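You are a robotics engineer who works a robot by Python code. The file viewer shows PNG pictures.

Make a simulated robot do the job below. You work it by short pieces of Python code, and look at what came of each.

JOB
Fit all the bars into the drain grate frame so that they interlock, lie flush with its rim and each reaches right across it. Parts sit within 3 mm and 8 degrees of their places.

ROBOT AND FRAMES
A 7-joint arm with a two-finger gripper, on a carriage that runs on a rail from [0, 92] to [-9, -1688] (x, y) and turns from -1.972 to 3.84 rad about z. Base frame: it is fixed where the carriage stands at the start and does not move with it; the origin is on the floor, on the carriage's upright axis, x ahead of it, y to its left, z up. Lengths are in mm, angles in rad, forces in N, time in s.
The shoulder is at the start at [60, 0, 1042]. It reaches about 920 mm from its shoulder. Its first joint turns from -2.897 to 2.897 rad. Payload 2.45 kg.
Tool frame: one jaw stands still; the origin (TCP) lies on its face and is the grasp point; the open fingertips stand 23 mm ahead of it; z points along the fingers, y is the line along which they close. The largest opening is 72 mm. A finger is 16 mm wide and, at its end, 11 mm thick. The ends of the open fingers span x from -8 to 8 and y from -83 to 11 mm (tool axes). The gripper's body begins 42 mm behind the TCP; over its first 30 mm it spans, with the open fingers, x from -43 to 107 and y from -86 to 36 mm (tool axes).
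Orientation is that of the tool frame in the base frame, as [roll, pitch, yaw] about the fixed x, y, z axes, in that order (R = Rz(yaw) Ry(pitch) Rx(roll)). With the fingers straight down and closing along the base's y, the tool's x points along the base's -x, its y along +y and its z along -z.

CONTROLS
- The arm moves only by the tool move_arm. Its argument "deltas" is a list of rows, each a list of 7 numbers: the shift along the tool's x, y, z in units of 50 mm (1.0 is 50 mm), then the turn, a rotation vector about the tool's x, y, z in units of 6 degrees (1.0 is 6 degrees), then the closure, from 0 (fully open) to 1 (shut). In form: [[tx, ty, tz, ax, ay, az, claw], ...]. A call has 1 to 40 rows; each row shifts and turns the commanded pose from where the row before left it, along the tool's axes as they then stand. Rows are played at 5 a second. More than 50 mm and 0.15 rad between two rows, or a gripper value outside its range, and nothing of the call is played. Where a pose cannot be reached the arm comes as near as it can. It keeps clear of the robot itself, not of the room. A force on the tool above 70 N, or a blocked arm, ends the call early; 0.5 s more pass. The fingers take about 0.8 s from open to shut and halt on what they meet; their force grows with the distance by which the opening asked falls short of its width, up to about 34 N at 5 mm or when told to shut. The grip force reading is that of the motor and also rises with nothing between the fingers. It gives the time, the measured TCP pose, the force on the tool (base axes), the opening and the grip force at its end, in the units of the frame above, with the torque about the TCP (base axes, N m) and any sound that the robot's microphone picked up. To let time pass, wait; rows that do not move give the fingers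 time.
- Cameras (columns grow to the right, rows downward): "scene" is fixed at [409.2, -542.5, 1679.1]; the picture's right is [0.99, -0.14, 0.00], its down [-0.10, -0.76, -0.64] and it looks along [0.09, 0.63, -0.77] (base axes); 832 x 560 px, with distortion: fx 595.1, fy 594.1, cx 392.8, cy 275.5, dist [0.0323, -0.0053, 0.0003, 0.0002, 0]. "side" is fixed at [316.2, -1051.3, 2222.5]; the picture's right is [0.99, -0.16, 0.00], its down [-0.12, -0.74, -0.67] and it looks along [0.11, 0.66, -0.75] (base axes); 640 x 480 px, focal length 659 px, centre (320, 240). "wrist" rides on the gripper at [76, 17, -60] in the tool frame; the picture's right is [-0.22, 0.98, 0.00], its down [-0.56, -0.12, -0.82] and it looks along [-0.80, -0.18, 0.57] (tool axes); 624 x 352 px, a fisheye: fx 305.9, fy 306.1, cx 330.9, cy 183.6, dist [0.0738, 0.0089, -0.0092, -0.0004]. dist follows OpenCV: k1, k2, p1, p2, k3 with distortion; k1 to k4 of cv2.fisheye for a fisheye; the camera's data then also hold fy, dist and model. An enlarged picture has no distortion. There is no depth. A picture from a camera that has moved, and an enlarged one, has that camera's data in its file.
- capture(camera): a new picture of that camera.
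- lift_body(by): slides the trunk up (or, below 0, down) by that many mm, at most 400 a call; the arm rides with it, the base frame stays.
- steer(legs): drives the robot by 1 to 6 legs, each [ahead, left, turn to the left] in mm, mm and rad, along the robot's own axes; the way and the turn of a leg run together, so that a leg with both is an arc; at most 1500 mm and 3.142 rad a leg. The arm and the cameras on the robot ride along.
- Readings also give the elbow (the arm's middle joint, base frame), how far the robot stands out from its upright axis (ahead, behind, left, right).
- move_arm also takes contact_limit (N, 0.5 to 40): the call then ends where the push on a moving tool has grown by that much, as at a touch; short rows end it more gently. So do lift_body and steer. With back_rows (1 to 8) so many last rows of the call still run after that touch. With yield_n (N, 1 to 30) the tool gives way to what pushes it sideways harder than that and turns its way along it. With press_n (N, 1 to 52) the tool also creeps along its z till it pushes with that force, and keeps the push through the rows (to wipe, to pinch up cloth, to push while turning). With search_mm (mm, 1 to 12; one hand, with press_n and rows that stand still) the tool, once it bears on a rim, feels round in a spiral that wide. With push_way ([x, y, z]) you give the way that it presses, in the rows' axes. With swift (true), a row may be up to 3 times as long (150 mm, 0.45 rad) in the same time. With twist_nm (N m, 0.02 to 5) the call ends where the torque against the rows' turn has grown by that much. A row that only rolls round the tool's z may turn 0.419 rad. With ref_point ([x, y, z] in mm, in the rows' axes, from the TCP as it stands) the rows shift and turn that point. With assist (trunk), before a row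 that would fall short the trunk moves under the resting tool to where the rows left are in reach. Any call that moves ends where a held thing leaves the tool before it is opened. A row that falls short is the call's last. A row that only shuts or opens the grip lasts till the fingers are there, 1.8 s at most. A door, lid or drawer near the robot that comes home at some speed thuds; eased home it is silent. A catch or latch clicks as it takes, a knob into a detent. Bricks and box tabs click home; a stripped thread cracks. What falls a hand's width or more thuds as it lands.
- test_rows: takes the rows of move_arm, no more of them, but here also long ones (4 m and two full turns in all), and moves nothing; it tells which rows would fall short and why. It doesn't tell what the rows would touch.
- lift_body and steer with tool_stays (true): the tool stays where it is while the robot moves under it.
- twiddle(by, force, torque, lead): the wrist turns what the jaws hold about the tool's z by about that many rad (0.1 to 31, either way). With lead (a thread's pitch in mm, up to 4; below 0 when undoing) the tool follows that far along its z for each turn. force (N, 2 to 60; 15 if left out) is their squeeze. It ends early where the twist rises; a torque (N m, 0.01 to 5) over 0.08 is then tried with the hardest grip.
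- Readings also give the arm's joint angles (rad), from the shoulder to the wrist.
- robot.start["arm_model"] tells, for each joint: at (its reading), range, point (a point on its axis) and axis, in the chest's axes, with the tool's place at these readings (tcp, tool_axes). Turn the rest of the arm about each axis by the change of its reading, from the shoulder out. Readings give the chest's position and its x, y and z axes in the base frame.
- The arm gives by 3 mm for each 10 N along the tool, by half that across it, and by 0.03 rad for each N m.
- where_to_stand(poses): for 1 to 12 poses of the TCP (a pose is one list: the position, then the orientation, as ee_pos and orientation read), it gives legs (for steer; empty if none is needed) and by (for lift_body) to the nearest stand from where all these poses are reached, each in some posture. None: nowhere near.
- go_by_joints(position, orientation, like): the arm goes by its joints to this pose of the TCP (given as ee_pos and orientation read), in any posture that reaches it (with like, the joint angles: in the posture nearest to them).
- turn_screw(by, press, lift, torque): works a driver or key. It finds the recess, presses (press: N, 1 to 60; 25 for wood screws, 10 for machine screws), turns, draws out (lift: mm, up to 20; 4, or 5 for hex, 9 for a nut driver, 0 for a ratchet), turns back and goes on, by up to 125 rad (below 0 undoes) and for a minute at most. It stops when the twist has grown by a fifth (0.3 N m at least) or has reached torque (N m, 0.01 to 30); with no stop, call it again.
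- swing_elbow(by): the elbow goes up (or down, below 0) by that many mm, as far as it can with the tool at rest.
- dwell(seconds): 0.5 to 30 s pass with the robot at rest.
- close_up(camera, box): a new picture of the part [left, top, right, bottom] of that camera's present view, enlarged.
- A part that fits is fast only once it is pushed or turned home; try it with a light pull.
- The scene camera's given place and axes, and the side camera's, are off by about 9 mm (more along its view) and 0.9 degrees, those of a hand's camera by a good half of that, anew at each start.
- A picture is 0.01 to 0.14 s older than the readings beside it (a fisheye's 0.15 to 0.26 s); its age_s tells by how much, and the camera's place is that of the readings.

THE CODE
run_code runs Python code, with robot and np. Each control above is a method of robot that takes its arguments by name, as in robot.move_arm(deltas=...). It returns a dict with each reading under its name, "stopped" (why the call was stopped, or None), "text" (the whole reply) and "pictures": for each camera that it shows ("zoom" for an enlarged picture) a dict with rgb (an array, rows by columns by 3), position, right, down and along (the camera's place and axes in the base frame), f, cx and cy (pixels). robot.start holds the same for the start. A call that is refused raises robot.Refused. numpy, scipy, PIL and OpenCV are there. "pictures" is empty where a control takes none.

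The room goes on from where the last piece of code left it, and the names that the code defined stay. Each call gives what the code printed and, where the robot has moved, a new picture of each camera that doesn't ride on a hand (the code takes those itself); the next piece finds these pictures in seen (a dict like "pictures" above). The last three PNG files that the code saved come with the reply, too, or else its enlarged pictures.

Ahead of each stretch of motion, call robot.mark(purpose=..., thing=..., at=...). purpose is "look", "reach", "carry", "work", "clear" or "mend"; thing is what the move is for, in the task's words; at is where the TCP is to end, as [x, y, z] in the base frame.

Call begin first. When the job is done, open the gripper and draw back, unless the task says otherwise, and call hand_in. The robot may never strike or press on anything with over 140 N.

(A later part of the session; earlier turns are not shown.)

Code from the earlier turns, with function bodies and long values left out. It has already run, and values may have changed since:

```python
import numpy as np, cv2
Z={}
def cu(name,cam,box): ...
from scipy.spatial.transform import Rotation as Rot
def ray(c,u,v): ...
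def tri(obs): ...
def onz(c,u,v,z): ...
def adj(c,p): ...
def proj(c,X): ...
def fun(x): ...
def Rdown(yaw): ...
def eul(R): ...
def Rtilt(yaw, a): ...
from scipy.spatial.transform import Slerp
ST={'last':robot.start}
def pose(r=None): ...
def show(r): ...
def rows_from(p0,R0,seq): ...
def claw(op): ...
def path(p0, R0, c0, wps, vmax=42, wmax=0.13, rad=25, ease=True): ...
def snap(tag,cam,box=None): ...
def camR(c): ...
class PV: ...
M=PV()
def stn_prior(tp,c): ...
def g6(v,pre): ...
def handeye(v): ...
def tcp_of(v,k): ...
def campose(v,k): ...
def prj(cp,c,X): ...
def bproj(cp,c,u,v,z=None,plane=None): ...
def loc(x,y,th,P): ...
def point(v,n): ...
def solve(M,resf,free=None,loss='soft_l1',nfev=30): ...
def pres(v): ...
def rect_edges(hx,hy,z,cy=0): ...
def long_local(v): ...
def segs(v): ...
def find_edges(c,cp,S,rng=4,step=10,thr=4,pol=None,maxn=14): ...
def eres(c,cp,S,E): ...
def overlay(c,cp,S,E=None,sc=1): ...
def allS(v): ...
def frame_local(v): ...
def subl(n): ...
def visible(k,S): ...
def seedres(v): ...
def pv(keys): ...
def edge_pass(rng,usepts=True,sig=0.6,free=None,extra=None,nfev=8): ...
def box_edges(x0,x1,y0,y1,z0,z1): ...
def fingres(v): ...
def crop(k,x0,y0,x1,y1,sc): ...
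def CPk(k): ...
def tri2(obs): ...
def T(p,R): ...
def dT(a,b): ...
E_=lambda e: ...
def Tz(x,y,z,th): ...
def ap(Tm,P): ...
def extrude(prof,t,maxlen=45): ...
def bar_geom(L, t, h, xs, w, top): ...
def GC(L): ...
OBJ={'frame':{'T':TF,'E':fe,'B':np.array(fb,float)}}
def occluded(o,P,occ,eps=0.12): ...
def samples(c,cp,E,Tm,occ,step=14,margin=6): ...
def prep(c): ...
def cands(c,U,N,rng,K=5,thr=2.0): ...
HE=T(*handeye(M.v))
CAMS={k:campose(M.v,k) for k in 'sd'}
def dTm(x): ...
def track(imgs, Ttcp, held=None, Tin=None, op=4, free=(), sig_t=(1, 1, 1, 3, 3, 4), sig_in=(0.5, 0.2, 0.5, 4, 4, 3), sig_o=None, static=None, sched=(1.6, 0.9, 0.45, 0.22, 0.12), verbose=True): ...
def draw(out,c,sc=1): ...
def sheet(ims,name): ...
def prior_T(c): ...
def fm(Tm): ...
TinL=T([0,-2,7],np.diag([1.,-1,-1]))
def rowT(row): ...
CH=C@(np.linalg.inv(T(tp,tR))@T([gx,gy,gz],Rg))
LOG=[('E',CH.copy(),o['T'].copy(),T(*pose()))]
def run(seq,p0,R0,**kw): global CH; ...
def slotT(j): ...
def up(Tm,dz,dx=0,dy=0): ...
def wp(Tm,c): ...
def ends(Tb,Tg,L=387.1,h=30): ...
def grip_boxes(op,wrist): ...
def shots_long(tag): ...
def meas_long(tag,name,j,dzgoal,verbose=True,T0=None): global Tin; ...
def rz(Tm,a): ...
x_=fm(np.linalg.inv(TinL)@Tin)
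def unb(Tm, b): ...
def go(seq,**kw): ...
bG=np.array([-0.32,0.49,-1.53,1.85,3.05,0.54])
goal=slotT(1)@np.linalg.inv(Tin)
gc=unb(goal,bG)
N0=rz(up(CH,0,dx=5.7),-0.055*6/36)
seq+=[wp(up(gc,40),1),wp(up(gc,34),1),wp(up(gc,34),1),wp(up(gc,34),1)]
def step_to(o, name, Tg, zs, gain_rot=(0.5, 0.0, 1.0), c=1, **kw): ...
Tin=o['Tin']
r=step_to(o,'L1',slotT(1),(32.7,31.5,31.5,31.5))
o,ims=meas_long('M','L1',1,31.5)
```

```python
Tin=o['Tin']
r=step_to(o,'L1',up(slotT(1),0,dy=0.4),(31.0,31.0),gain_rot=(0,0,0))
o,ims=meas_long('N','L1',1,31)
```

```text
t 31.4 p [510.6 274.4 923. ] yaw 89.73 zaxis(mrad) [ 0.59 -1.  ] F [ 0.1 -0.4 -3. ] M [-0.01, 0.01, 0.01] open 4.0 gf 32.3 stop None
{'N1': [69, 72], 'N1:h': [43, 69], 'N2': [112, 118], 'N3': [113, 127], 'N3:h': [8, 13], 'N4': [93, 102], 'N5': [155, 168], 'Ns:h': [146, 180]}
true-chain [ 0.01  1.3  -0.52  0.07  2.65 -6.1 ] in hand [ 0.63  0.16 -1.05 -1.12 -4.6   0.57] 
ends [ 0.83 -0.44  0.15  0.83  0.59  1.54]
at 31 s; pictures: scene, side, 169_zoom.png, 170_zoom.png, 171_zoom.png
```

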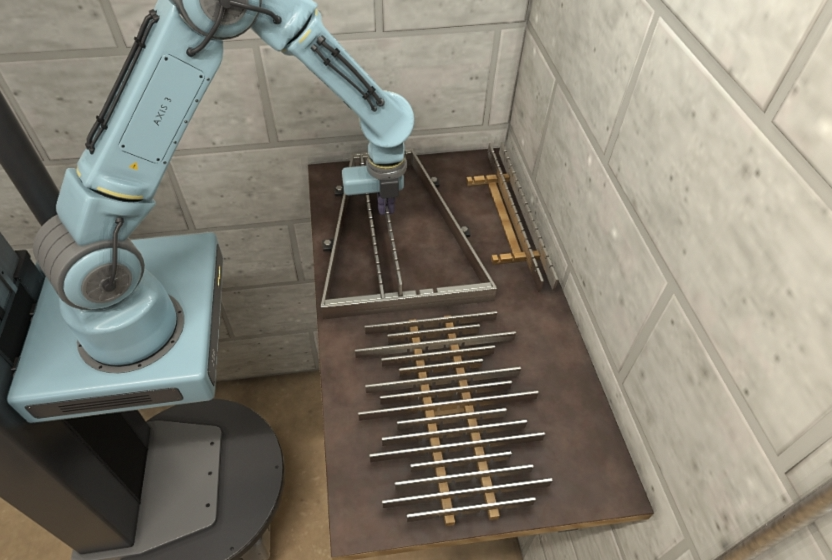

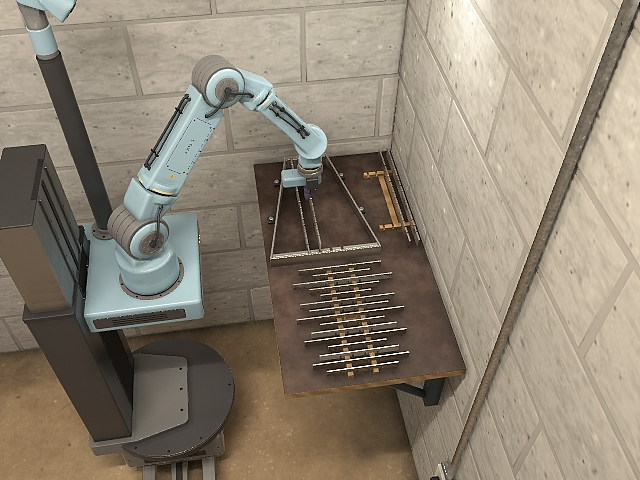

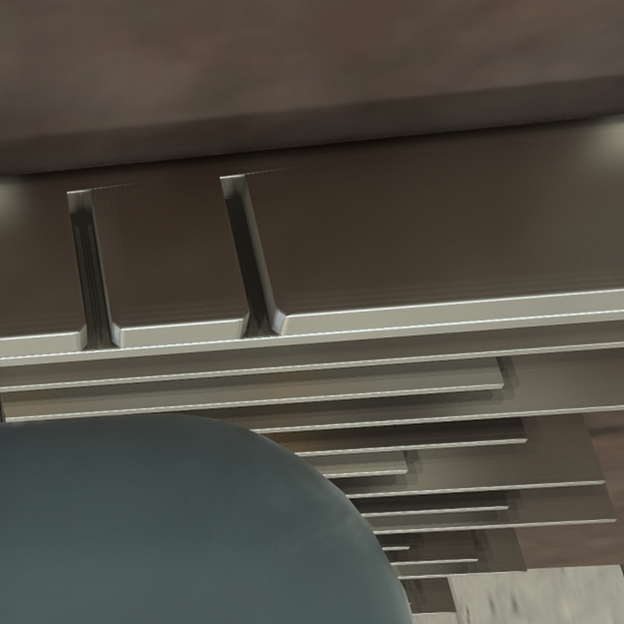

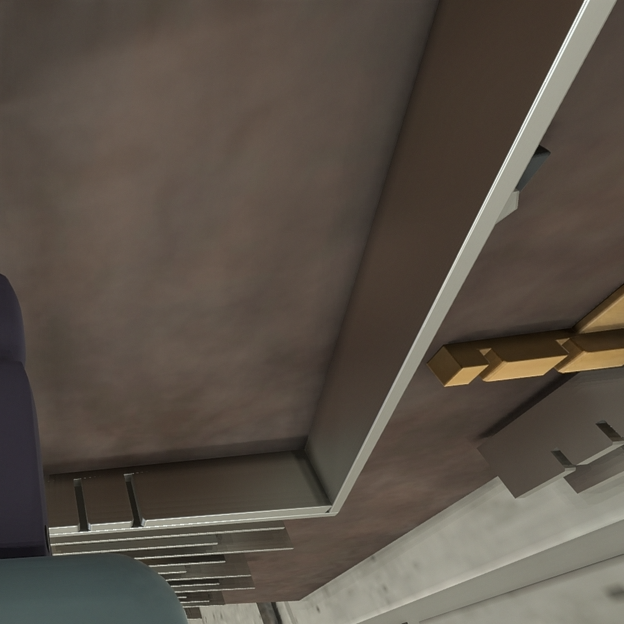

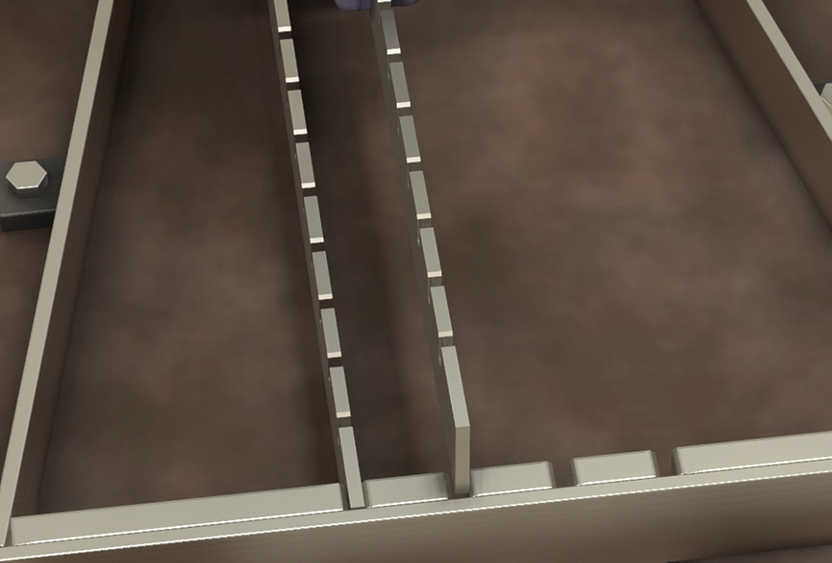

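```python
LOG.pop()
r=robot.dwell(seconds=0.5); ST['last']=r; show(r)
o,ims=meas_long('N','L1',1,31)
sheet([draw(o,ims[5],2)[700:,500:1300]],'a.png')
```

```text
t 31.9 p [510.5 274.5 923. ] yaw 89.73 zaxis(mrad) [ 0.59 -1.  ] F [ 0.  -0.6 -3.1] M [-0.03, 0.0, 0.0] open 4.0 gf 33.1 stop None
{'N1': [63, 70], 'N1:h': [70, 72], 'N2': [111, 117], 'N3': [112, 126], 'N3:h': [12, 13], 'N4': [93, 101], 'N5': [155, 164], 'Ns:h': [148, 178]}
true-chain [-0.07  0.66 -1.38 -0.04  3.26 -6.3 ] in hand [ 0.93  0.04 -0.22 -0.41  0.2  -0.89] 
ends [ 0.34 -0.13  1.07  0.34  0.26  0.56]
at 32 s; pictures: scene, side, a.png
```

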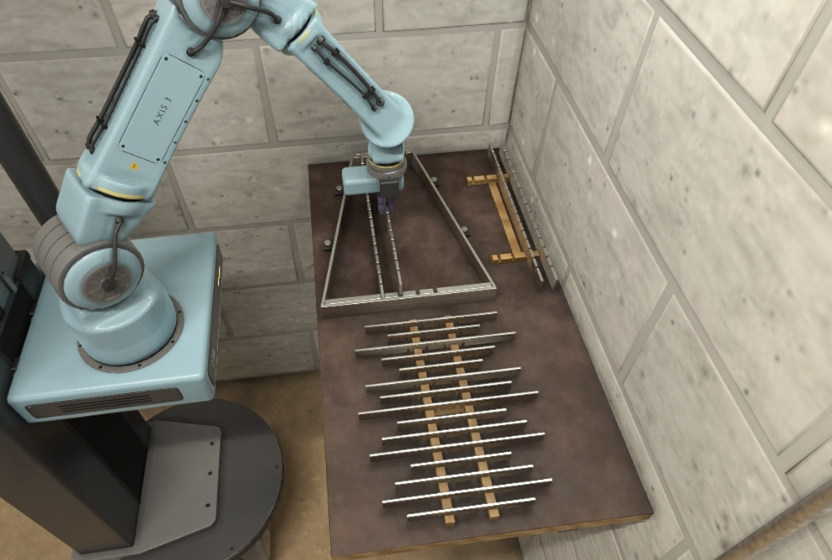

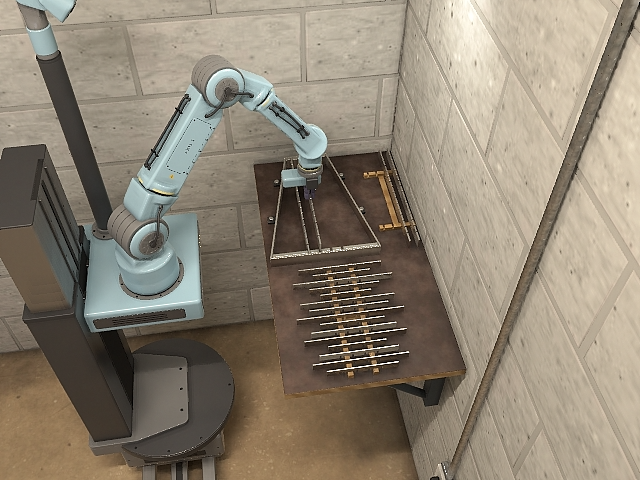

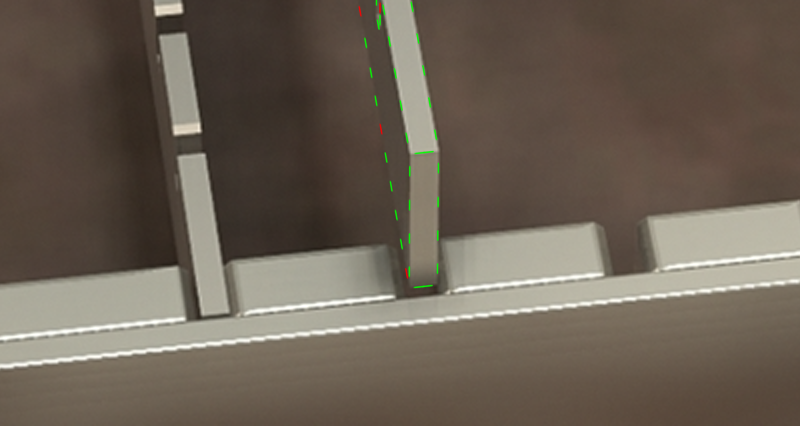

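```python
Tin=o['Tin']
r=step_to(o,'L1',slotT(1),(30.3,28,25,20,15,10,5,1.5,-0.6,-0.6,-0.6),gain_rot=(0,0,0),contact_limit=12)
o,ims=meas_long('O','L1',1,0)
ims2=[snap('W1','wrist',[470,120,624,300])]
sheet([draw(o,ims[5]),ims2[0]['rgb']],'a.png')
```

```text
t 33.9 p [510.3 272.7 906.9] yaw 89.73 zaxis(mrad) [-0.6 -1. ] F [ 0.1 -0.5 -4.2] M [-0.13, -0.02, -0.06] open 4.0 gf 32.7 stop stopped in row 8: the force on the tool changed by as much as was asked; the commanded pose now lies on the row's line, as far along as the tool got
{'O1': [42, 43], 'O1:h': [20, 69], 'O2': [90, 95], 'O3': [128, 140], 'O3:h': [6, 14], 'O4': [31, 33], 'O5': [101, 111], 'Os:h': [44, 170]}
true-chain [ 0.82 -0.45 14.4  -1.87  4.45 -5.96] in hand [ 0.97 -0.04 -0.43  0.52  5.54  5.8 ] 
ends [ -1.3   -2.57 -13.38  -1.32   0.55 -16.66]
at 34 s; pictures: scene, side, a.png
```

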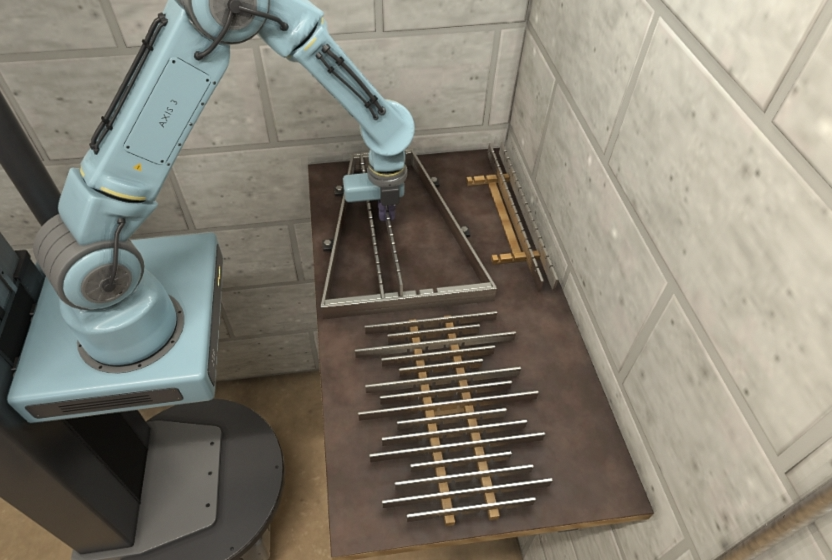

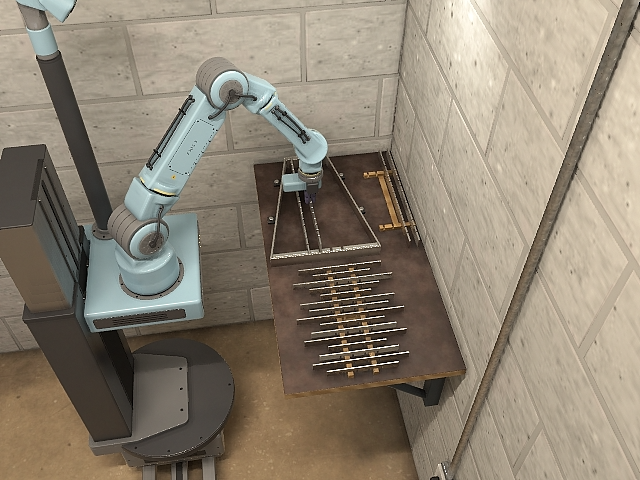

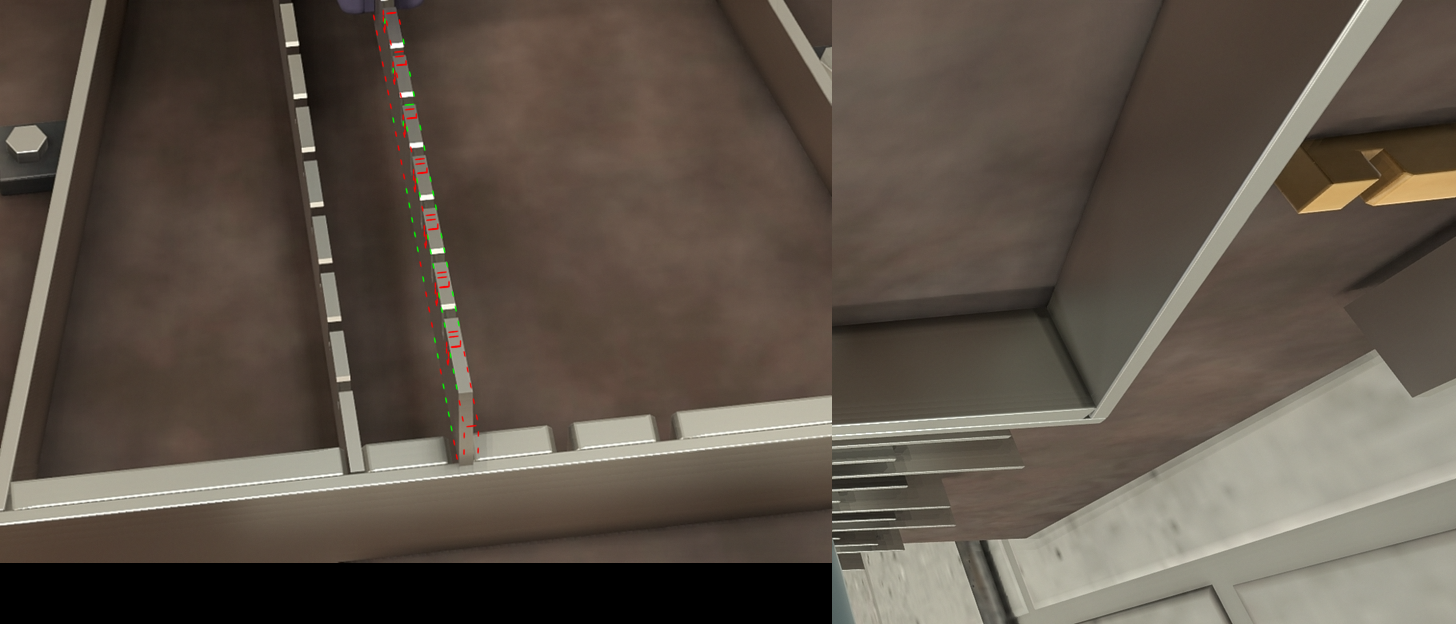

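```python
LOG.pop()
r=robot.dwell(seconds=0.5); ST['last']=r; show(r)
ims=shots_long('P')
best=None
for a in (0.06,0.07,0.08):
    piv=T([0,0,-9],np.eye(3)); Tg_=Tin@piv@dTm(np.array([0,0,0,0,a*1000,0]))@np.linalg.inv(piv)
    o=track(ims,prior_T(ims[0]),held='L1',Tin=Tg_,sig_in=(1,.2,1,3,10,3),verbose=False); sc_=sum(a_ for a_,b_ in o['q'].values())
    print(a,sc_,o['q'],fm(np.linalg.inv(TinL)@o['Tin']),ends(o['P']['L1'],slotT(1)).ravel())
    if best is None or sc_>best[0]: best=(sc_,o)
o=best[1]; print(o['T'][:3,3], dT(o['T'],CH))
sheet([draw(o,ims[5],2)[500:,500:1300],draw(o,ims[0])],'a.png')
```

```text
t 34.4 p [510.4 272.6 906.9] yaw 89.73 zaxis(mrad) [ 0.59 -1.  ] F [ 0.1 -0.5 -3.8] M [0.06, -0.02, 0.0] open 4.0 gf 32.3 stop None
0.06 605 {'P1': [43, 44], 'P1:h': [63, 67], 'P2': [88, 93], 'P3': [130, 140], 'P3:h': [6, 8], 'P4': [32, 33], 'P5': [101, 111], 'Ps:h': [142, 173]} [ 1.5   0.03 -0.22  0.05 76.77 -0.91] [ -2.4   -1.     0.58  -3.61  -0.64 -30.02]
0.07 605 {'P1': [43, 44], 'P1:h': [63, 67], 'P2': [88, 93], 'P3': [130, 140], 'P3:h': [6, 8], 'P4': [32, 33], 'P5': [101, 111], 'Ps:h': [142, 173]} [ 1.5   0.03 -0.22  0.04 76.84 -0.91] [ -2.4   -1.     0.59  -3.61  -0.64 -30.04]
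0.08 605 {'P1': [43, 44], 'P1:h': [63, 67], 'P2': [88, 93], 'P3': [130, 140], 'P3:h': [6, 8], 'P4': [32, 33], 'P5': [101, 111], 'Ps:h': [142, 173]} [ 1.5   0.03 -0.22  0.02 76.92 -0.9 ] [ -2.4   -1.     0.6   -3.62  -0.64 -30.06]
[510.88 272.   906.68] [ 0.65 -0.56 14.4  -1.29  3.63 -6.41]
at 34 s; pictures: scene, side, a.png
```

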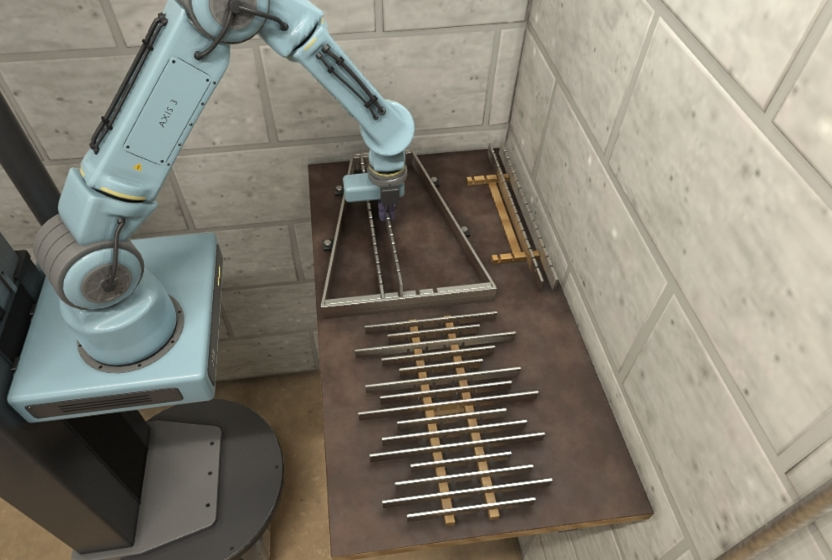

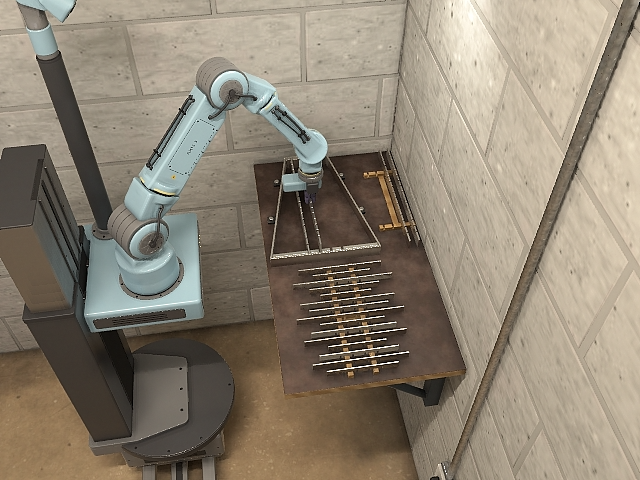

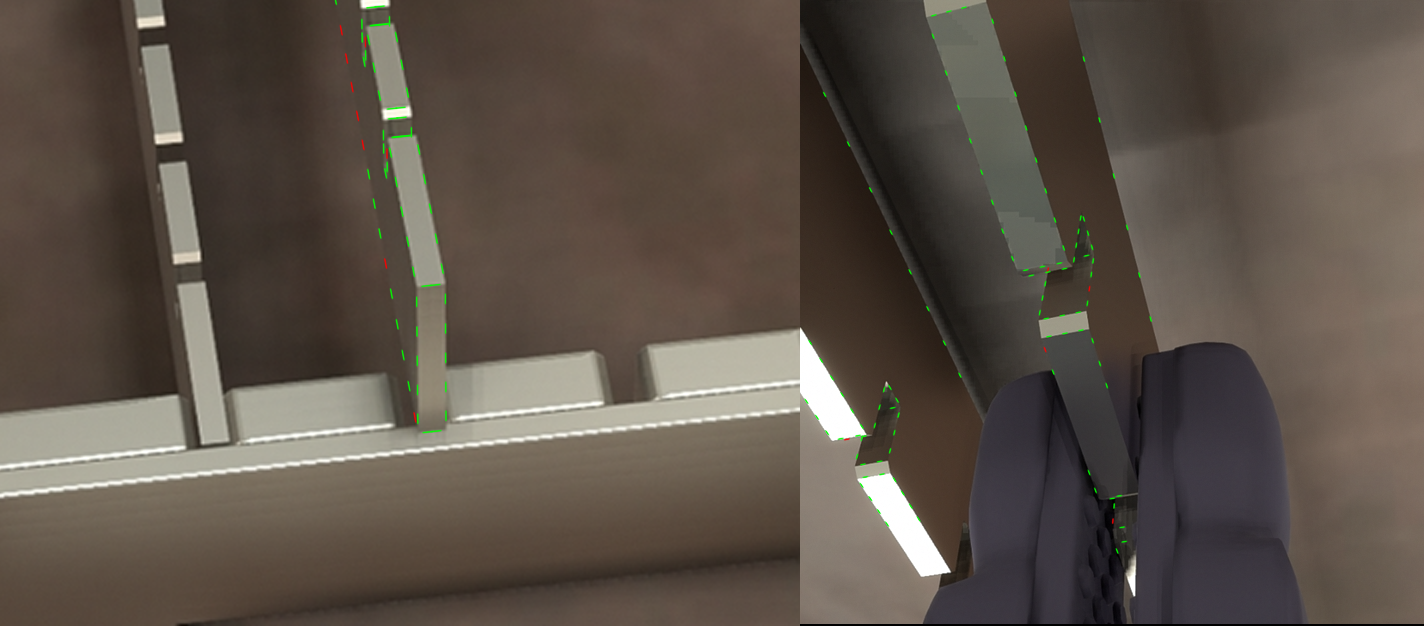

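```python
CH[2,3]+=15.8
def barT(j,along,zn,zf,left=0):
    a=(zn-zf)/387.1; R=Rot.from_rotvec([0,a,0]).as_matrix(); m=T(np.array([along,left,(zn+zf)/2])+R@[0,0,30],R); return slotT(j)@m
Tin=o['Tin']; Tn=o['T']; Ti=np.linalg.inv(Tin)
robot.mark(purpose='mend',thing='second long bar',at=list((slotT(1)@Ti)[:3,3]))
seq=[wp(barT(1,*a)@Ti,1) for a in [(-2.6,2,-25,-.5),(-1.8,3,-17,-.3),(-0.7,3,-9,0),(0.3,3,-5.5,0),(1.0,3,-5,0),(1.0,3,-5,0),(1.0,3,-5,0)]]
r=run(seq,Tn[:3,3],Tn[:3,:3]); print(r.get('mean force')); S1=seq[-1]
o,ims=meas_long('Q','L1',1,0)
sheet([draw(o,ims[5],2)[700:,500:1300]],'a.png')
```

```text
t 35.9 p [511.2 273.9 919.4] yaw 89.90 zaxis(mrad) [ 4.69 52.97] F [ 0.5 -1.4 -3.7] M [-0.06, -0.03, 0.01] open 4.0 gf 32.1 stop None
[-0.07, -1.26, -3.9]
{'Q1': [66, 70], 'Q1:h': [61, 67], 'Q2': [96, 100], 'Q3': [122, 132], 'Q3:h': [7, 8], 'Q4': [31, 33], 'Q5': [113, 126], 'Qs:h': [143, 179]}
true-chain [ 1.45 -1.02 -1.94 -3.84  1.88 -4.89] in hand [ 1.49  0.03 -0.24  0.12 78.26 -0.5 ] 
ends [ 0.43 -1.16  3.22  0.31 -0.42 -6.35]
at 36 s; pictures: scene, side, a.png
```

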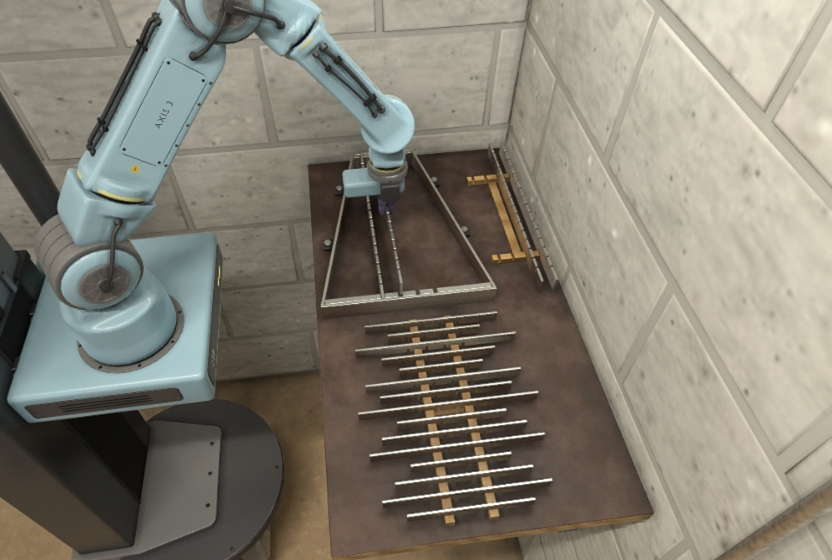

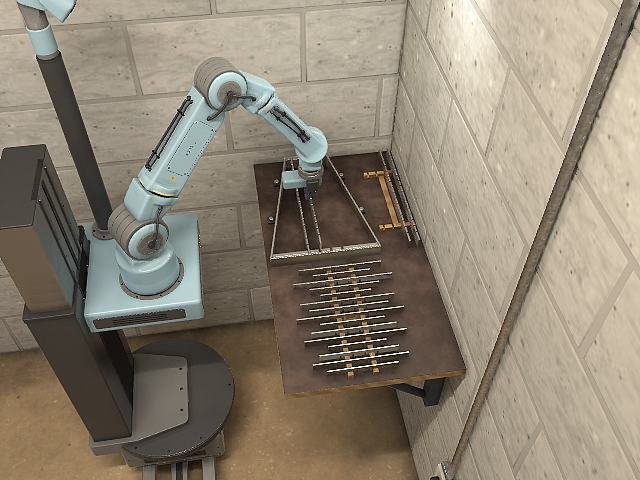

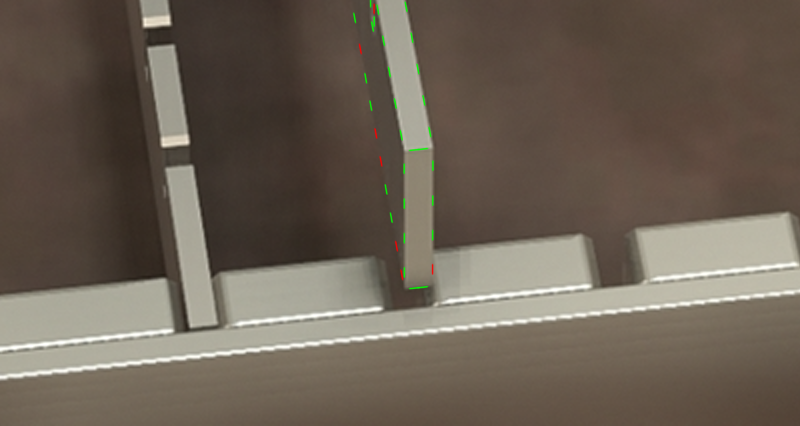

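```python
Tin=o['Tin']; Tn=o['T']; Ti=np.linalg.inv(Tin)
seq=[wp(barT(1,*a)@Ti,1) for a in [(0.5,2.0,-6.3,0.15),(0.5,-1,-6.3,0.15),(0.4,-5,-7,0.1),(0.0,-9,-9.5,0),(0,-14,-14,0),(0,-19,-19,0),(0,-24,-24,0),(0,-28,-28,0),(0,-30.6,-30.6,0),(0,-30.6,-30.6,0),(0,-30.6,-30.6,0)]]
r=run(seq,Tn[:3,3],Tn[:3,:3],contact_limit=12); print(r.get('mean force'))
o,ims=meas_long('R','L1',1,0)
sheet([draw(o,ims[5])],'a.png')
```

```text
t 38.3 p [510.5 273.6 892. ] yaw 89.73 zaxis(mrad) [ 0.98 79.91] F [-0.3 -0.4 -0.4] M [0.09, -0.03, 0.05] open 4.0 gf 32.2 stop None
[1.0, -0.67, -1.07]
{'R1': [33, 37], 'R1:h': [64, 70], 'R2': [43, 45], 'R3': [120, 138], 'R3:h': [8, 8], 'R5': [64, 67], 'Rs:h': [146, 164]}
true-chain [ 1.13 -0.7  -1.17 -1.21  3.01 -5.59] in hand [ 1.53  0.03 -0.22  0.21 81.75 -0.89] 
ends [  0.47   0.51 -29.64   0.47   0.09 -29.97]
at 38 s; pictures: scene, side, a.png
```

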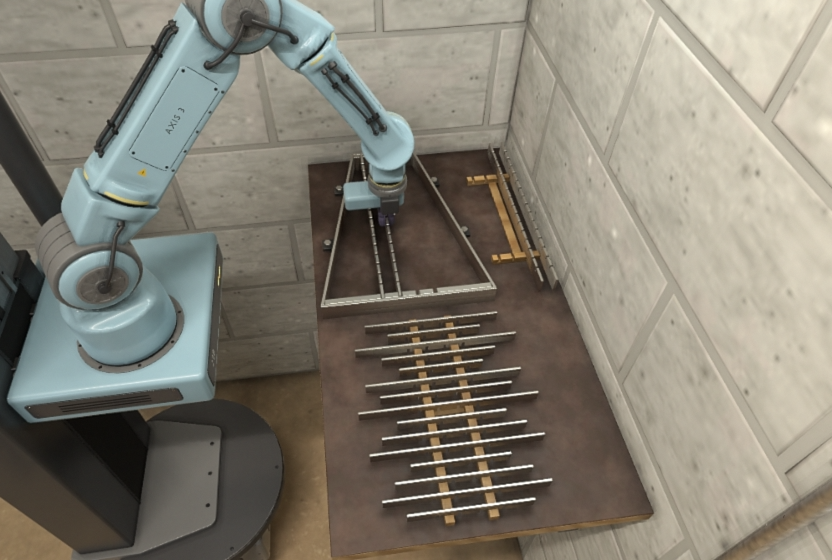

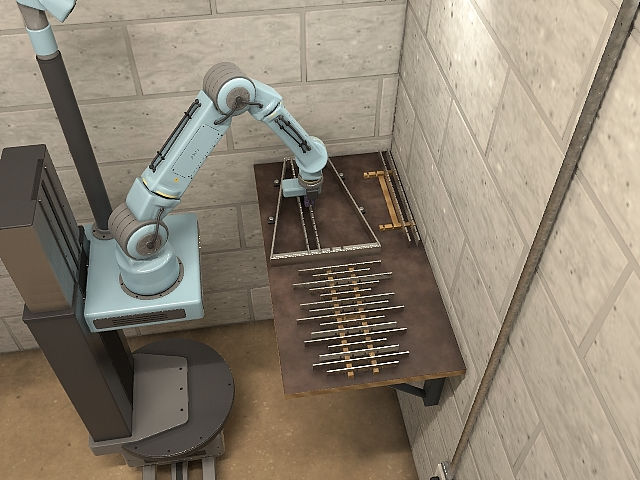

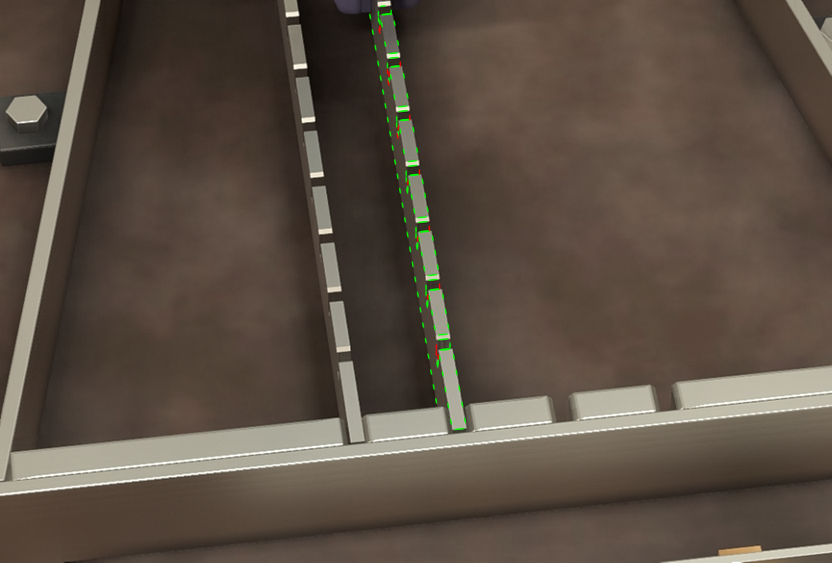

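```python
oR=o
TJ=[l for l in LOG if l[0]=='J'][0][2]@HE; cpJ=(TJ[:3,3],TJ[:3,:3])
def tri3(obs):
    A=np.zeros((3,3));b=np.zeros(3);L=[]
    for cp,c,u,w in obs:
        d=cp[1]@np.array([(u-c['cx'])/c['f'],(w-c['cy'])/c['f'],1]); d/=np.linalg.norm(d); Mx=np.eye(3)-np.outer(d,d); A+=Mx;b+=Mx@cp[0]; L.append((cp[0],d))
    X=np.linalg.solve(A,b); return X,np.array([np.linalg.norm(np.cross(X-p,d)) for p,d in L])
print(tri3([(cpJ,Z['J2'],447,27),(CAMS['s'],Z['s_corner'],455,425)]))
print(tri3([(cpJ,Z['J2'],447,27),(CAMS['s'],Z['s_corner'],455,425),(campose(M.v,'A'),Z['A3'],249,435)]))
print(tri3([(campose(M.v,'A'),Z['A3'],277,428),(CAMS['s'],Z['s_corner'],436,390)]))
print(tri3([(cpJ,Z['J2'],175,530),(CAMS['s'],Z['s_long2'],697,333),(campose(M.v,'0'),Z['w_l'],173,543)]))
def lean_grip(name,a,depth,gap=0.0,dy=0.0):
    # tool pose with the fixed pad on the bar's top wall-side edge, leaning by a, tips 'depth' past that edge
    Tb=OBJ[name]['T']; e=ap(Tb,np.array([dy,-2.0-gap,0])); R=Tb[:3,:3]@np.diag([1.,-1,-1]); R=Rot.from_rotvec(-a*Tb[:3,0]).as_matrix()@R
    return T(e-R[:,2]*(23-depth),R)
def wallx(g):
    P=ap(g,np.array([[25,36,-42],[-25,36,-42],[107,36,-42],[0,39,-85]])); return P[:,0].max(), ap(g,np.array([0,0,-181.6]))[0]+54
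for a in (3,4,4.5,5): g=lean_grip('L2',np.radians(a),16,gap=2); print('L2',a,g[:3,3],g[:3,2],np.array(wallx(g)))
for a in (15,16,17,18,19,20): g=lean_grip('L3',np.radians(a),8,gap=1); print('L3',a,g[:3,3],np.array(wallx(g)))
```

```text
(array([804.91, 309.05, 906.84]), array([0.17, 0.17]))
(array([804.75, 309.11, 907.47]), array([0.43, 0.46, 0.62]))
(array([805.78, 328.43, 903.93]), array([0.52, 0.52]))
(array([802.77, 100.56, 892.66]), array([0.51, 0.53, 0.09]))
L2 3 [757.94 272.54 891.33] [ 0.05 -0.   -1.  ] [792.44 802.44]
L2 4 [757.82 272.55 891.33] [ 0.07 -0.   -1.  ] [791.53 799.15]
L2 4.5 [757.76 272.55 891.32] [ 0.08 -0.   -1.  ] [791.08 797.51]
L2 5 [757.7  272.55 891.32] [ 0.09 -0.   -1.  ] [790.62 795.87]
L3 15 [779.39 272.4  898.83] [804.02 786.39]
L3 16 [779.14 272.4  898.76] [802.89 783.08]
L3 17 [778.88 272.4  898.69] [801.76 779.79]
L3 18 [778.63 272.4  898.61] [800.62 776.52]
L3 19 [778.39 272.41 898.53] [799.48 773.26]
L3 20 [778.14 272.41 898.44] [798.33 770.03]
at 38 s; pictures: none, as the robot has not moved
```

```python
o=oR; Tn=o['T']
def back(Tm,d): m=Tm.copy(); m[:3,3]-=d*Tm[:3,2]; return m
G2=lean_grip('L2',np.radians(4.5),16,gap=2)
robot.mark(purpose='clear',thing='second long bar',at=list(up(Tn,30,dx=2.5)[:3,3]))
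C0=up(CH,0,dy=-0.5,dx=0.3)
seq=[wp(C0,1),wp(C0,claw(11)),wp(up(C0,3,dx=2.5),claw(12)),wp(up(C0,16,dx=3),claw(13)),wp(up(C0,30,dx=5),claw(13))]
r=go(seq)
bO=np.array([1.1,-0.6,-1.7,1,0.5,-6]); g=unb(G2,bO)
robot.mark(purpose='reach',thing='third long bar',at=list(G2[:3,3]))
mid=up(g,45,dx=-190); mid[:3,:3]=Slerp([0,1],Rot.from_matrix([CH[:3,:3],g[:3,:3]]))(0.25).as_matrix()
seq=path(*seq[-1],[wp(mid,claw(13)),wp(up(g,45,dx=-28),claw(13)),wp(up(back(g,35),0,dx=-2),claw(13))],vmax=38)
seq+=[wp(back(g,26),claw(13))]*3
r=go(seq)
def loc_wrist(tag,op,free=(),**kw):
    ims=[snap(tag+'1','wrist',[230,0,400,170]),snap(tag+'2','wrist',[350,0,624,280]),snap(tag+'3','wrist',[20,40,270,290])]
    o=track(ims,prior_T(ims[0]),op=op,free=free,verbose=False,**kw); LOG.append((tag,CH.copy(),o['T'].copy(),T(*pose()))); print(o['q'],'true-chain',dT(o['T'],CH)); return o,ims
OBJ['L1']['T']=up(oR['P']['L1'],0,dy=-0.2)
o,ims=loc_wrist('S',13); print('true-target',dT(o['T'],back(G2,26)), r['stands out'])
c=snap('Ss','scene',[480,80,600,220])
sheet([draw(o,ims[k]) for k in (2,0,1)],'a.png'); sheet([c['rgb']],'b.png')
```

```text
t 40.1 p [514.9 273.  920.6] yaw 89.73 zaxis(mrad) [-1.2  80.92] F [ 0.4  0.2 -0.2] M [0.03, 0.01, -0.01] open 12.8 gf 0.1 stop None
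t 42.4 p [755.4 271.2 919.4] yaw 89.73 zaxis(mrad) [77.51 -0.37] F [0.5 0.8 0.6] M [-0.02, 0.03, -0.01] open 12.8 gf 0.1 stop None
{'S1': [194, 218], 'S2': [142, 162], 'S3': [240, 275]} true-chain [ 0.5  -1.6  -0.85  0.17  5.76 -3.89]
true-target [-0.61 -0.99  0.85 -0.81  5.26  2.11] [791.0, 228.0, 292.0, 1986.0]
at 42 s; pictures: scene, side, a.png, b.png
```

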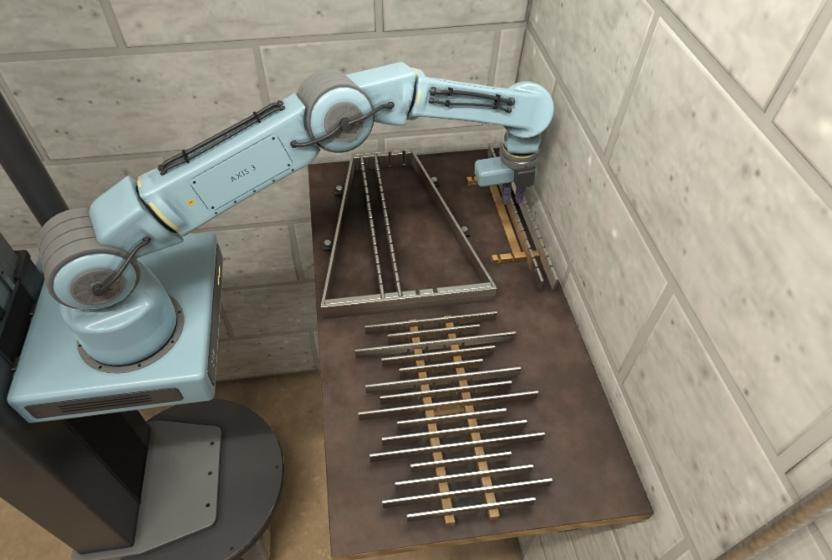

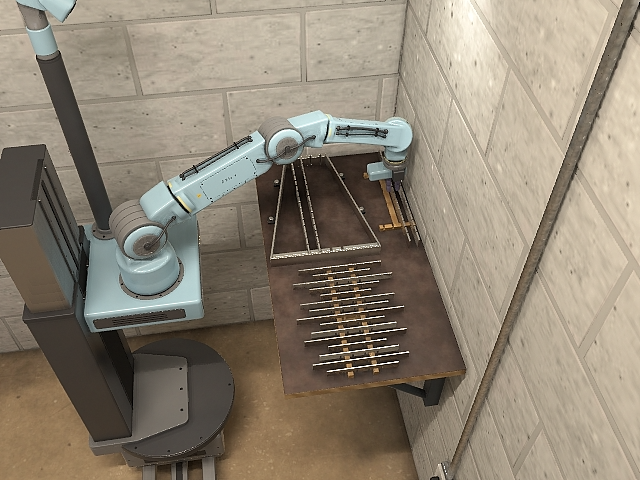

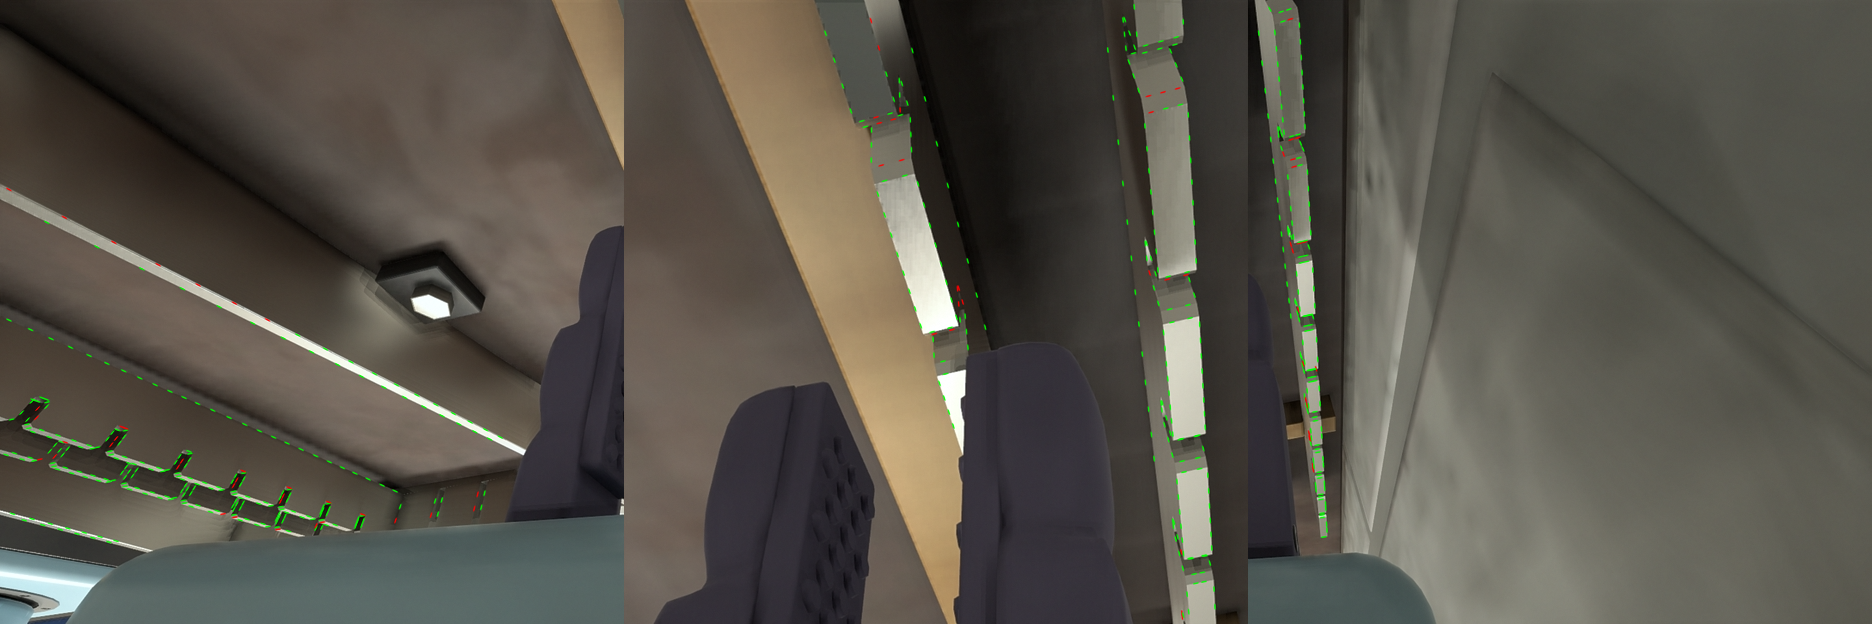

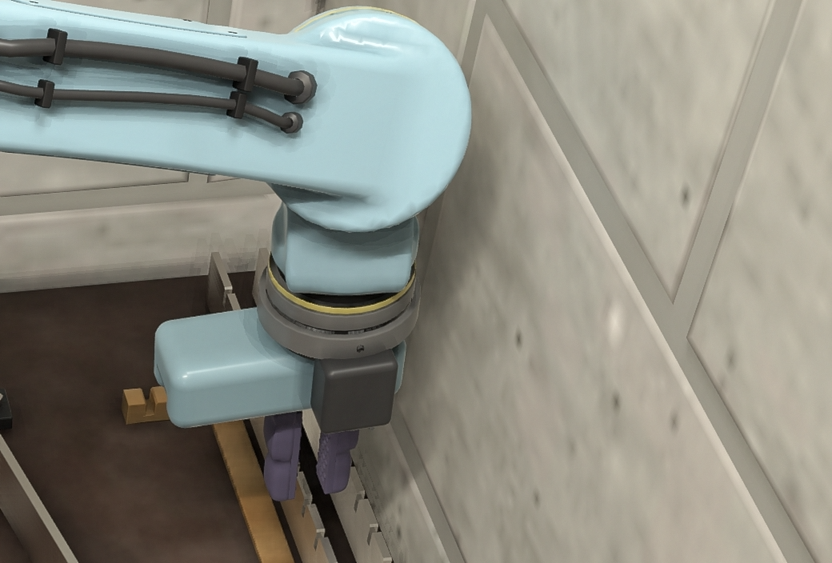

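```python
Tn=o['T']; Gg=G2.copy(); Gg[:3,:3]=Rot.from_rotvec([0,0.002,0]).as_matrix()@G2[:3,:3]
seq=[wp(back(Gg,18),claw(13)),wp(back(Gg,8),claw(13)),wp(back(Gg,1.5),claw(12)),wp(up(Gg,0,dx=-2),claw(9)),wp(up(Gg,0,dx=-3.6),claw(6)),wp(up(Gg,0,dx=-4.0),1)]
r=run(seq,Tn[:3,3],Tn[:3,:3],contact_limit=25)
ims=[snap('T1','wrist',[230,0,400,170]),snap('T2','wrist',[350,0,624,280]),snap('T3','wrist',[20,40,270,290])]
o=track(ims,prior_T(ims[0]),held='L2',Tin=TinL,sig_in=(1.5,.2,1,15,5,5),verbose=False); print(o['q'],'in hand',fm(np.linalg.inv(TinL)@o['Tin']),dT(o['T'],CH))
sheet([draw(o,ims[k]) for k in (2,0,1)],'a.png')
```

```text
t 44.9 p [753.5 275.1 891. ] yaw 89.67 zaxis(mrad) [85.48 -2.49] F [ 0.   1.1 -0.1] M [-0.02, 0.01, 0.0] open 4.0 gf 32.5 stop None
{'T1': [75, 81], 'T1:h': [71, 75], 'T2': [160, 181], 'T3': [99, 107], 'T3:h': [14, 14]} in hand [-1.1  -0.01  1.26  0.91 -0.24 -0.42] [ 0.2  -0.48 -1.82 -0.06 -0.34 -2.19]
at 45 s; pictures: scene, side, a.png
```

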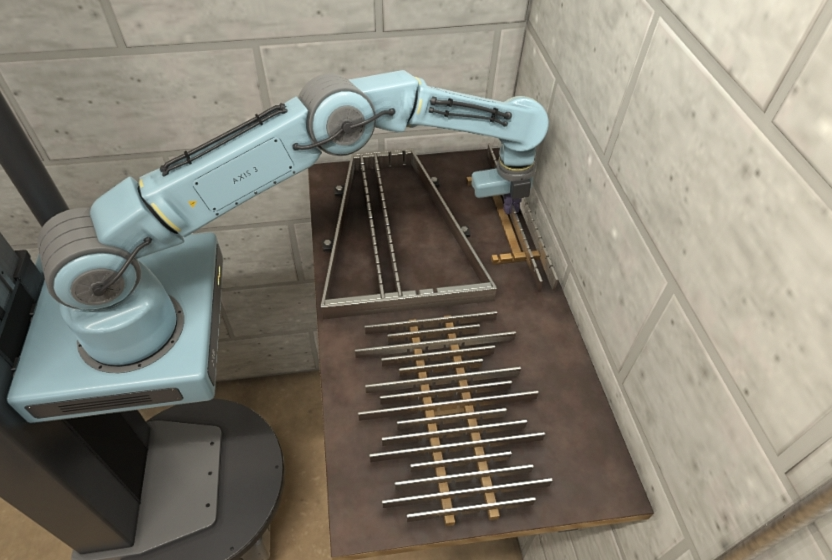

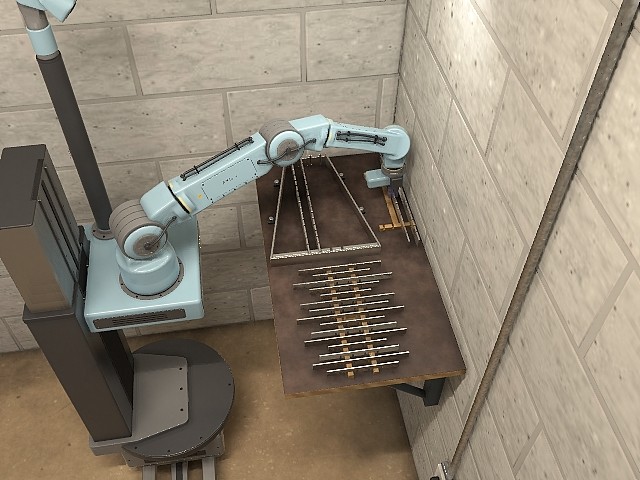

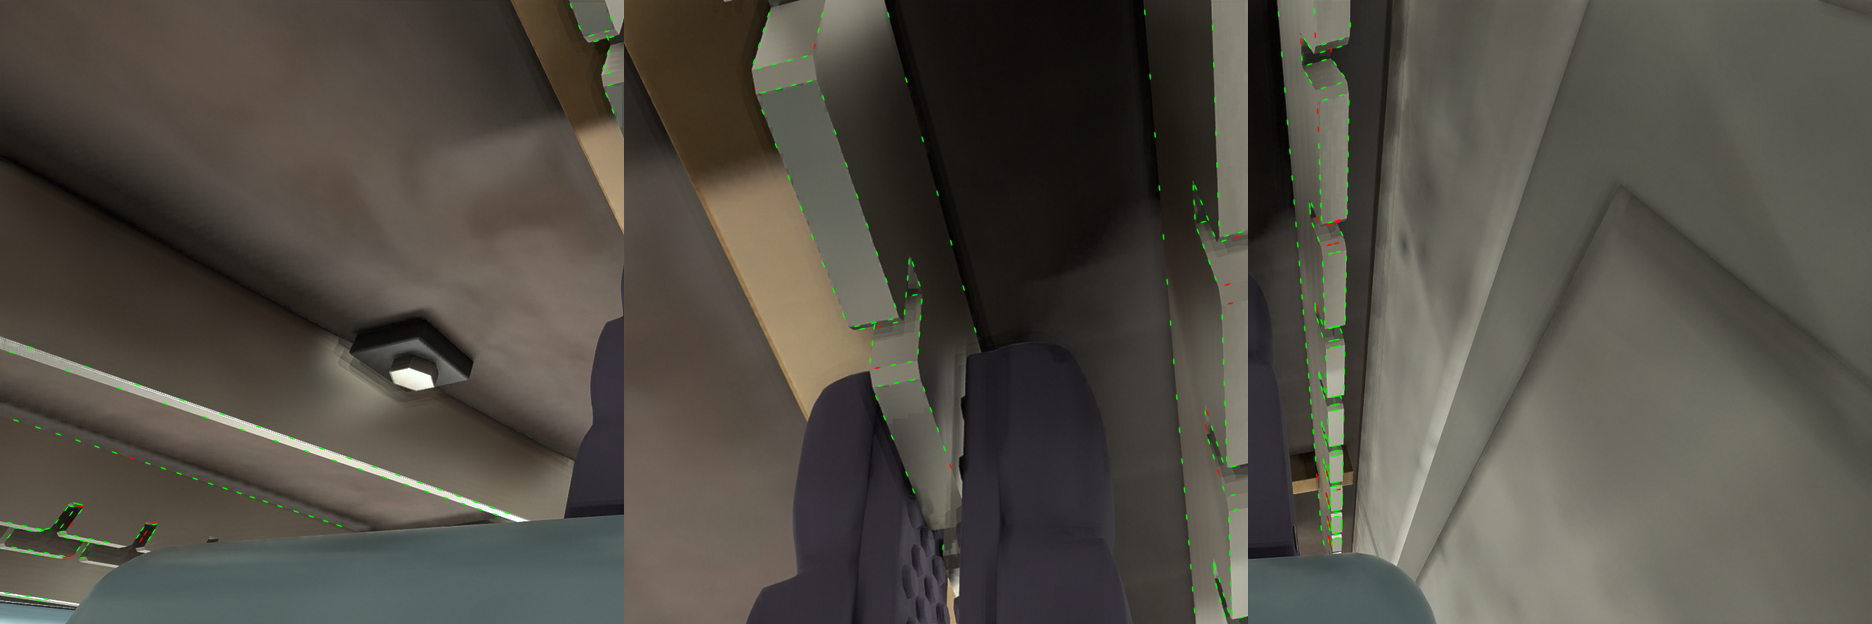

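```python
x_=fm(np.linalg.inv(TinL)@o['Tin']); Tin=TinL@dTm(np.array([x_[0],0,x_[2],0,0,-0.5])); Ti=np.linalg.inv(Tin)
bI=np.array([0.7,-0.6,-1.6,0,3.5,-5])
def carry_long(j,first):
    gc=unb(barT(j,-1.5,10,3)@np.linalg.inv(Tin),bI)
    seq=list(first); R0=seq[-1][1]
    mid=up(gc,14,dx=(seq[-1][0][0]-gc[0,3])*0.55); mid[:3,:3]=Slerp([0,1],Rot.from_matrix([R0,gc[:3,:3]]))(0.8).as_matrix()
    seq+=path(*seq[-1],[wp(mid,1),wp(up(gc,15,dx=25),1),wp(up(gc,11,dx=3),1)],vmax=36,wmax=0.09)
    seq+=[wp(up(gc,5),1),wp(gc,1),wp(gc,1),wp(gc,1)]
    return go(seq)
robot.mark(purpose='carry',thing='third long bar',at=list((slotT(2)@Ti)[:3,3]))
r=carry_long(2,[wp(back(CH,3),1),wp(back(CH,12),1),wp(back(CH,29),1),wp(up(back(CH,47),0,dx=-4),1)])
o,ims=meas_long('U','L2',2,0)
sheet([draw(o,ims[5])],'a.png')
```

```text
t 48.1 p [538.8 275.1 926.5] yaw 90.01 zaxis(mrad) [  6.6 -14. ] F [-0.2  0.3 -2.3] M [0.01, -0.01, -0.01] open 4.0 gf 32.4 stop None
{'U1': [84, 112], 'U1:h': [70, 71], 'U2': [89, 98], 'U3': [232, 266], 'U3:h': [10, 13], 'U4': [97, 106], 'U5': [128, 149], 'Us:h': [159, 182]}
true-chain [-0.02 -0.64 -2.34  3.04 -1.72 -1.66] in hand [-1.09  0.01  1.3   0.39  0.96 -1.16] 
ends [-1.43  0.05  8.88 -1.49  1.05  2.69]
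at 48 s; pictures: scene, side, a.png
```

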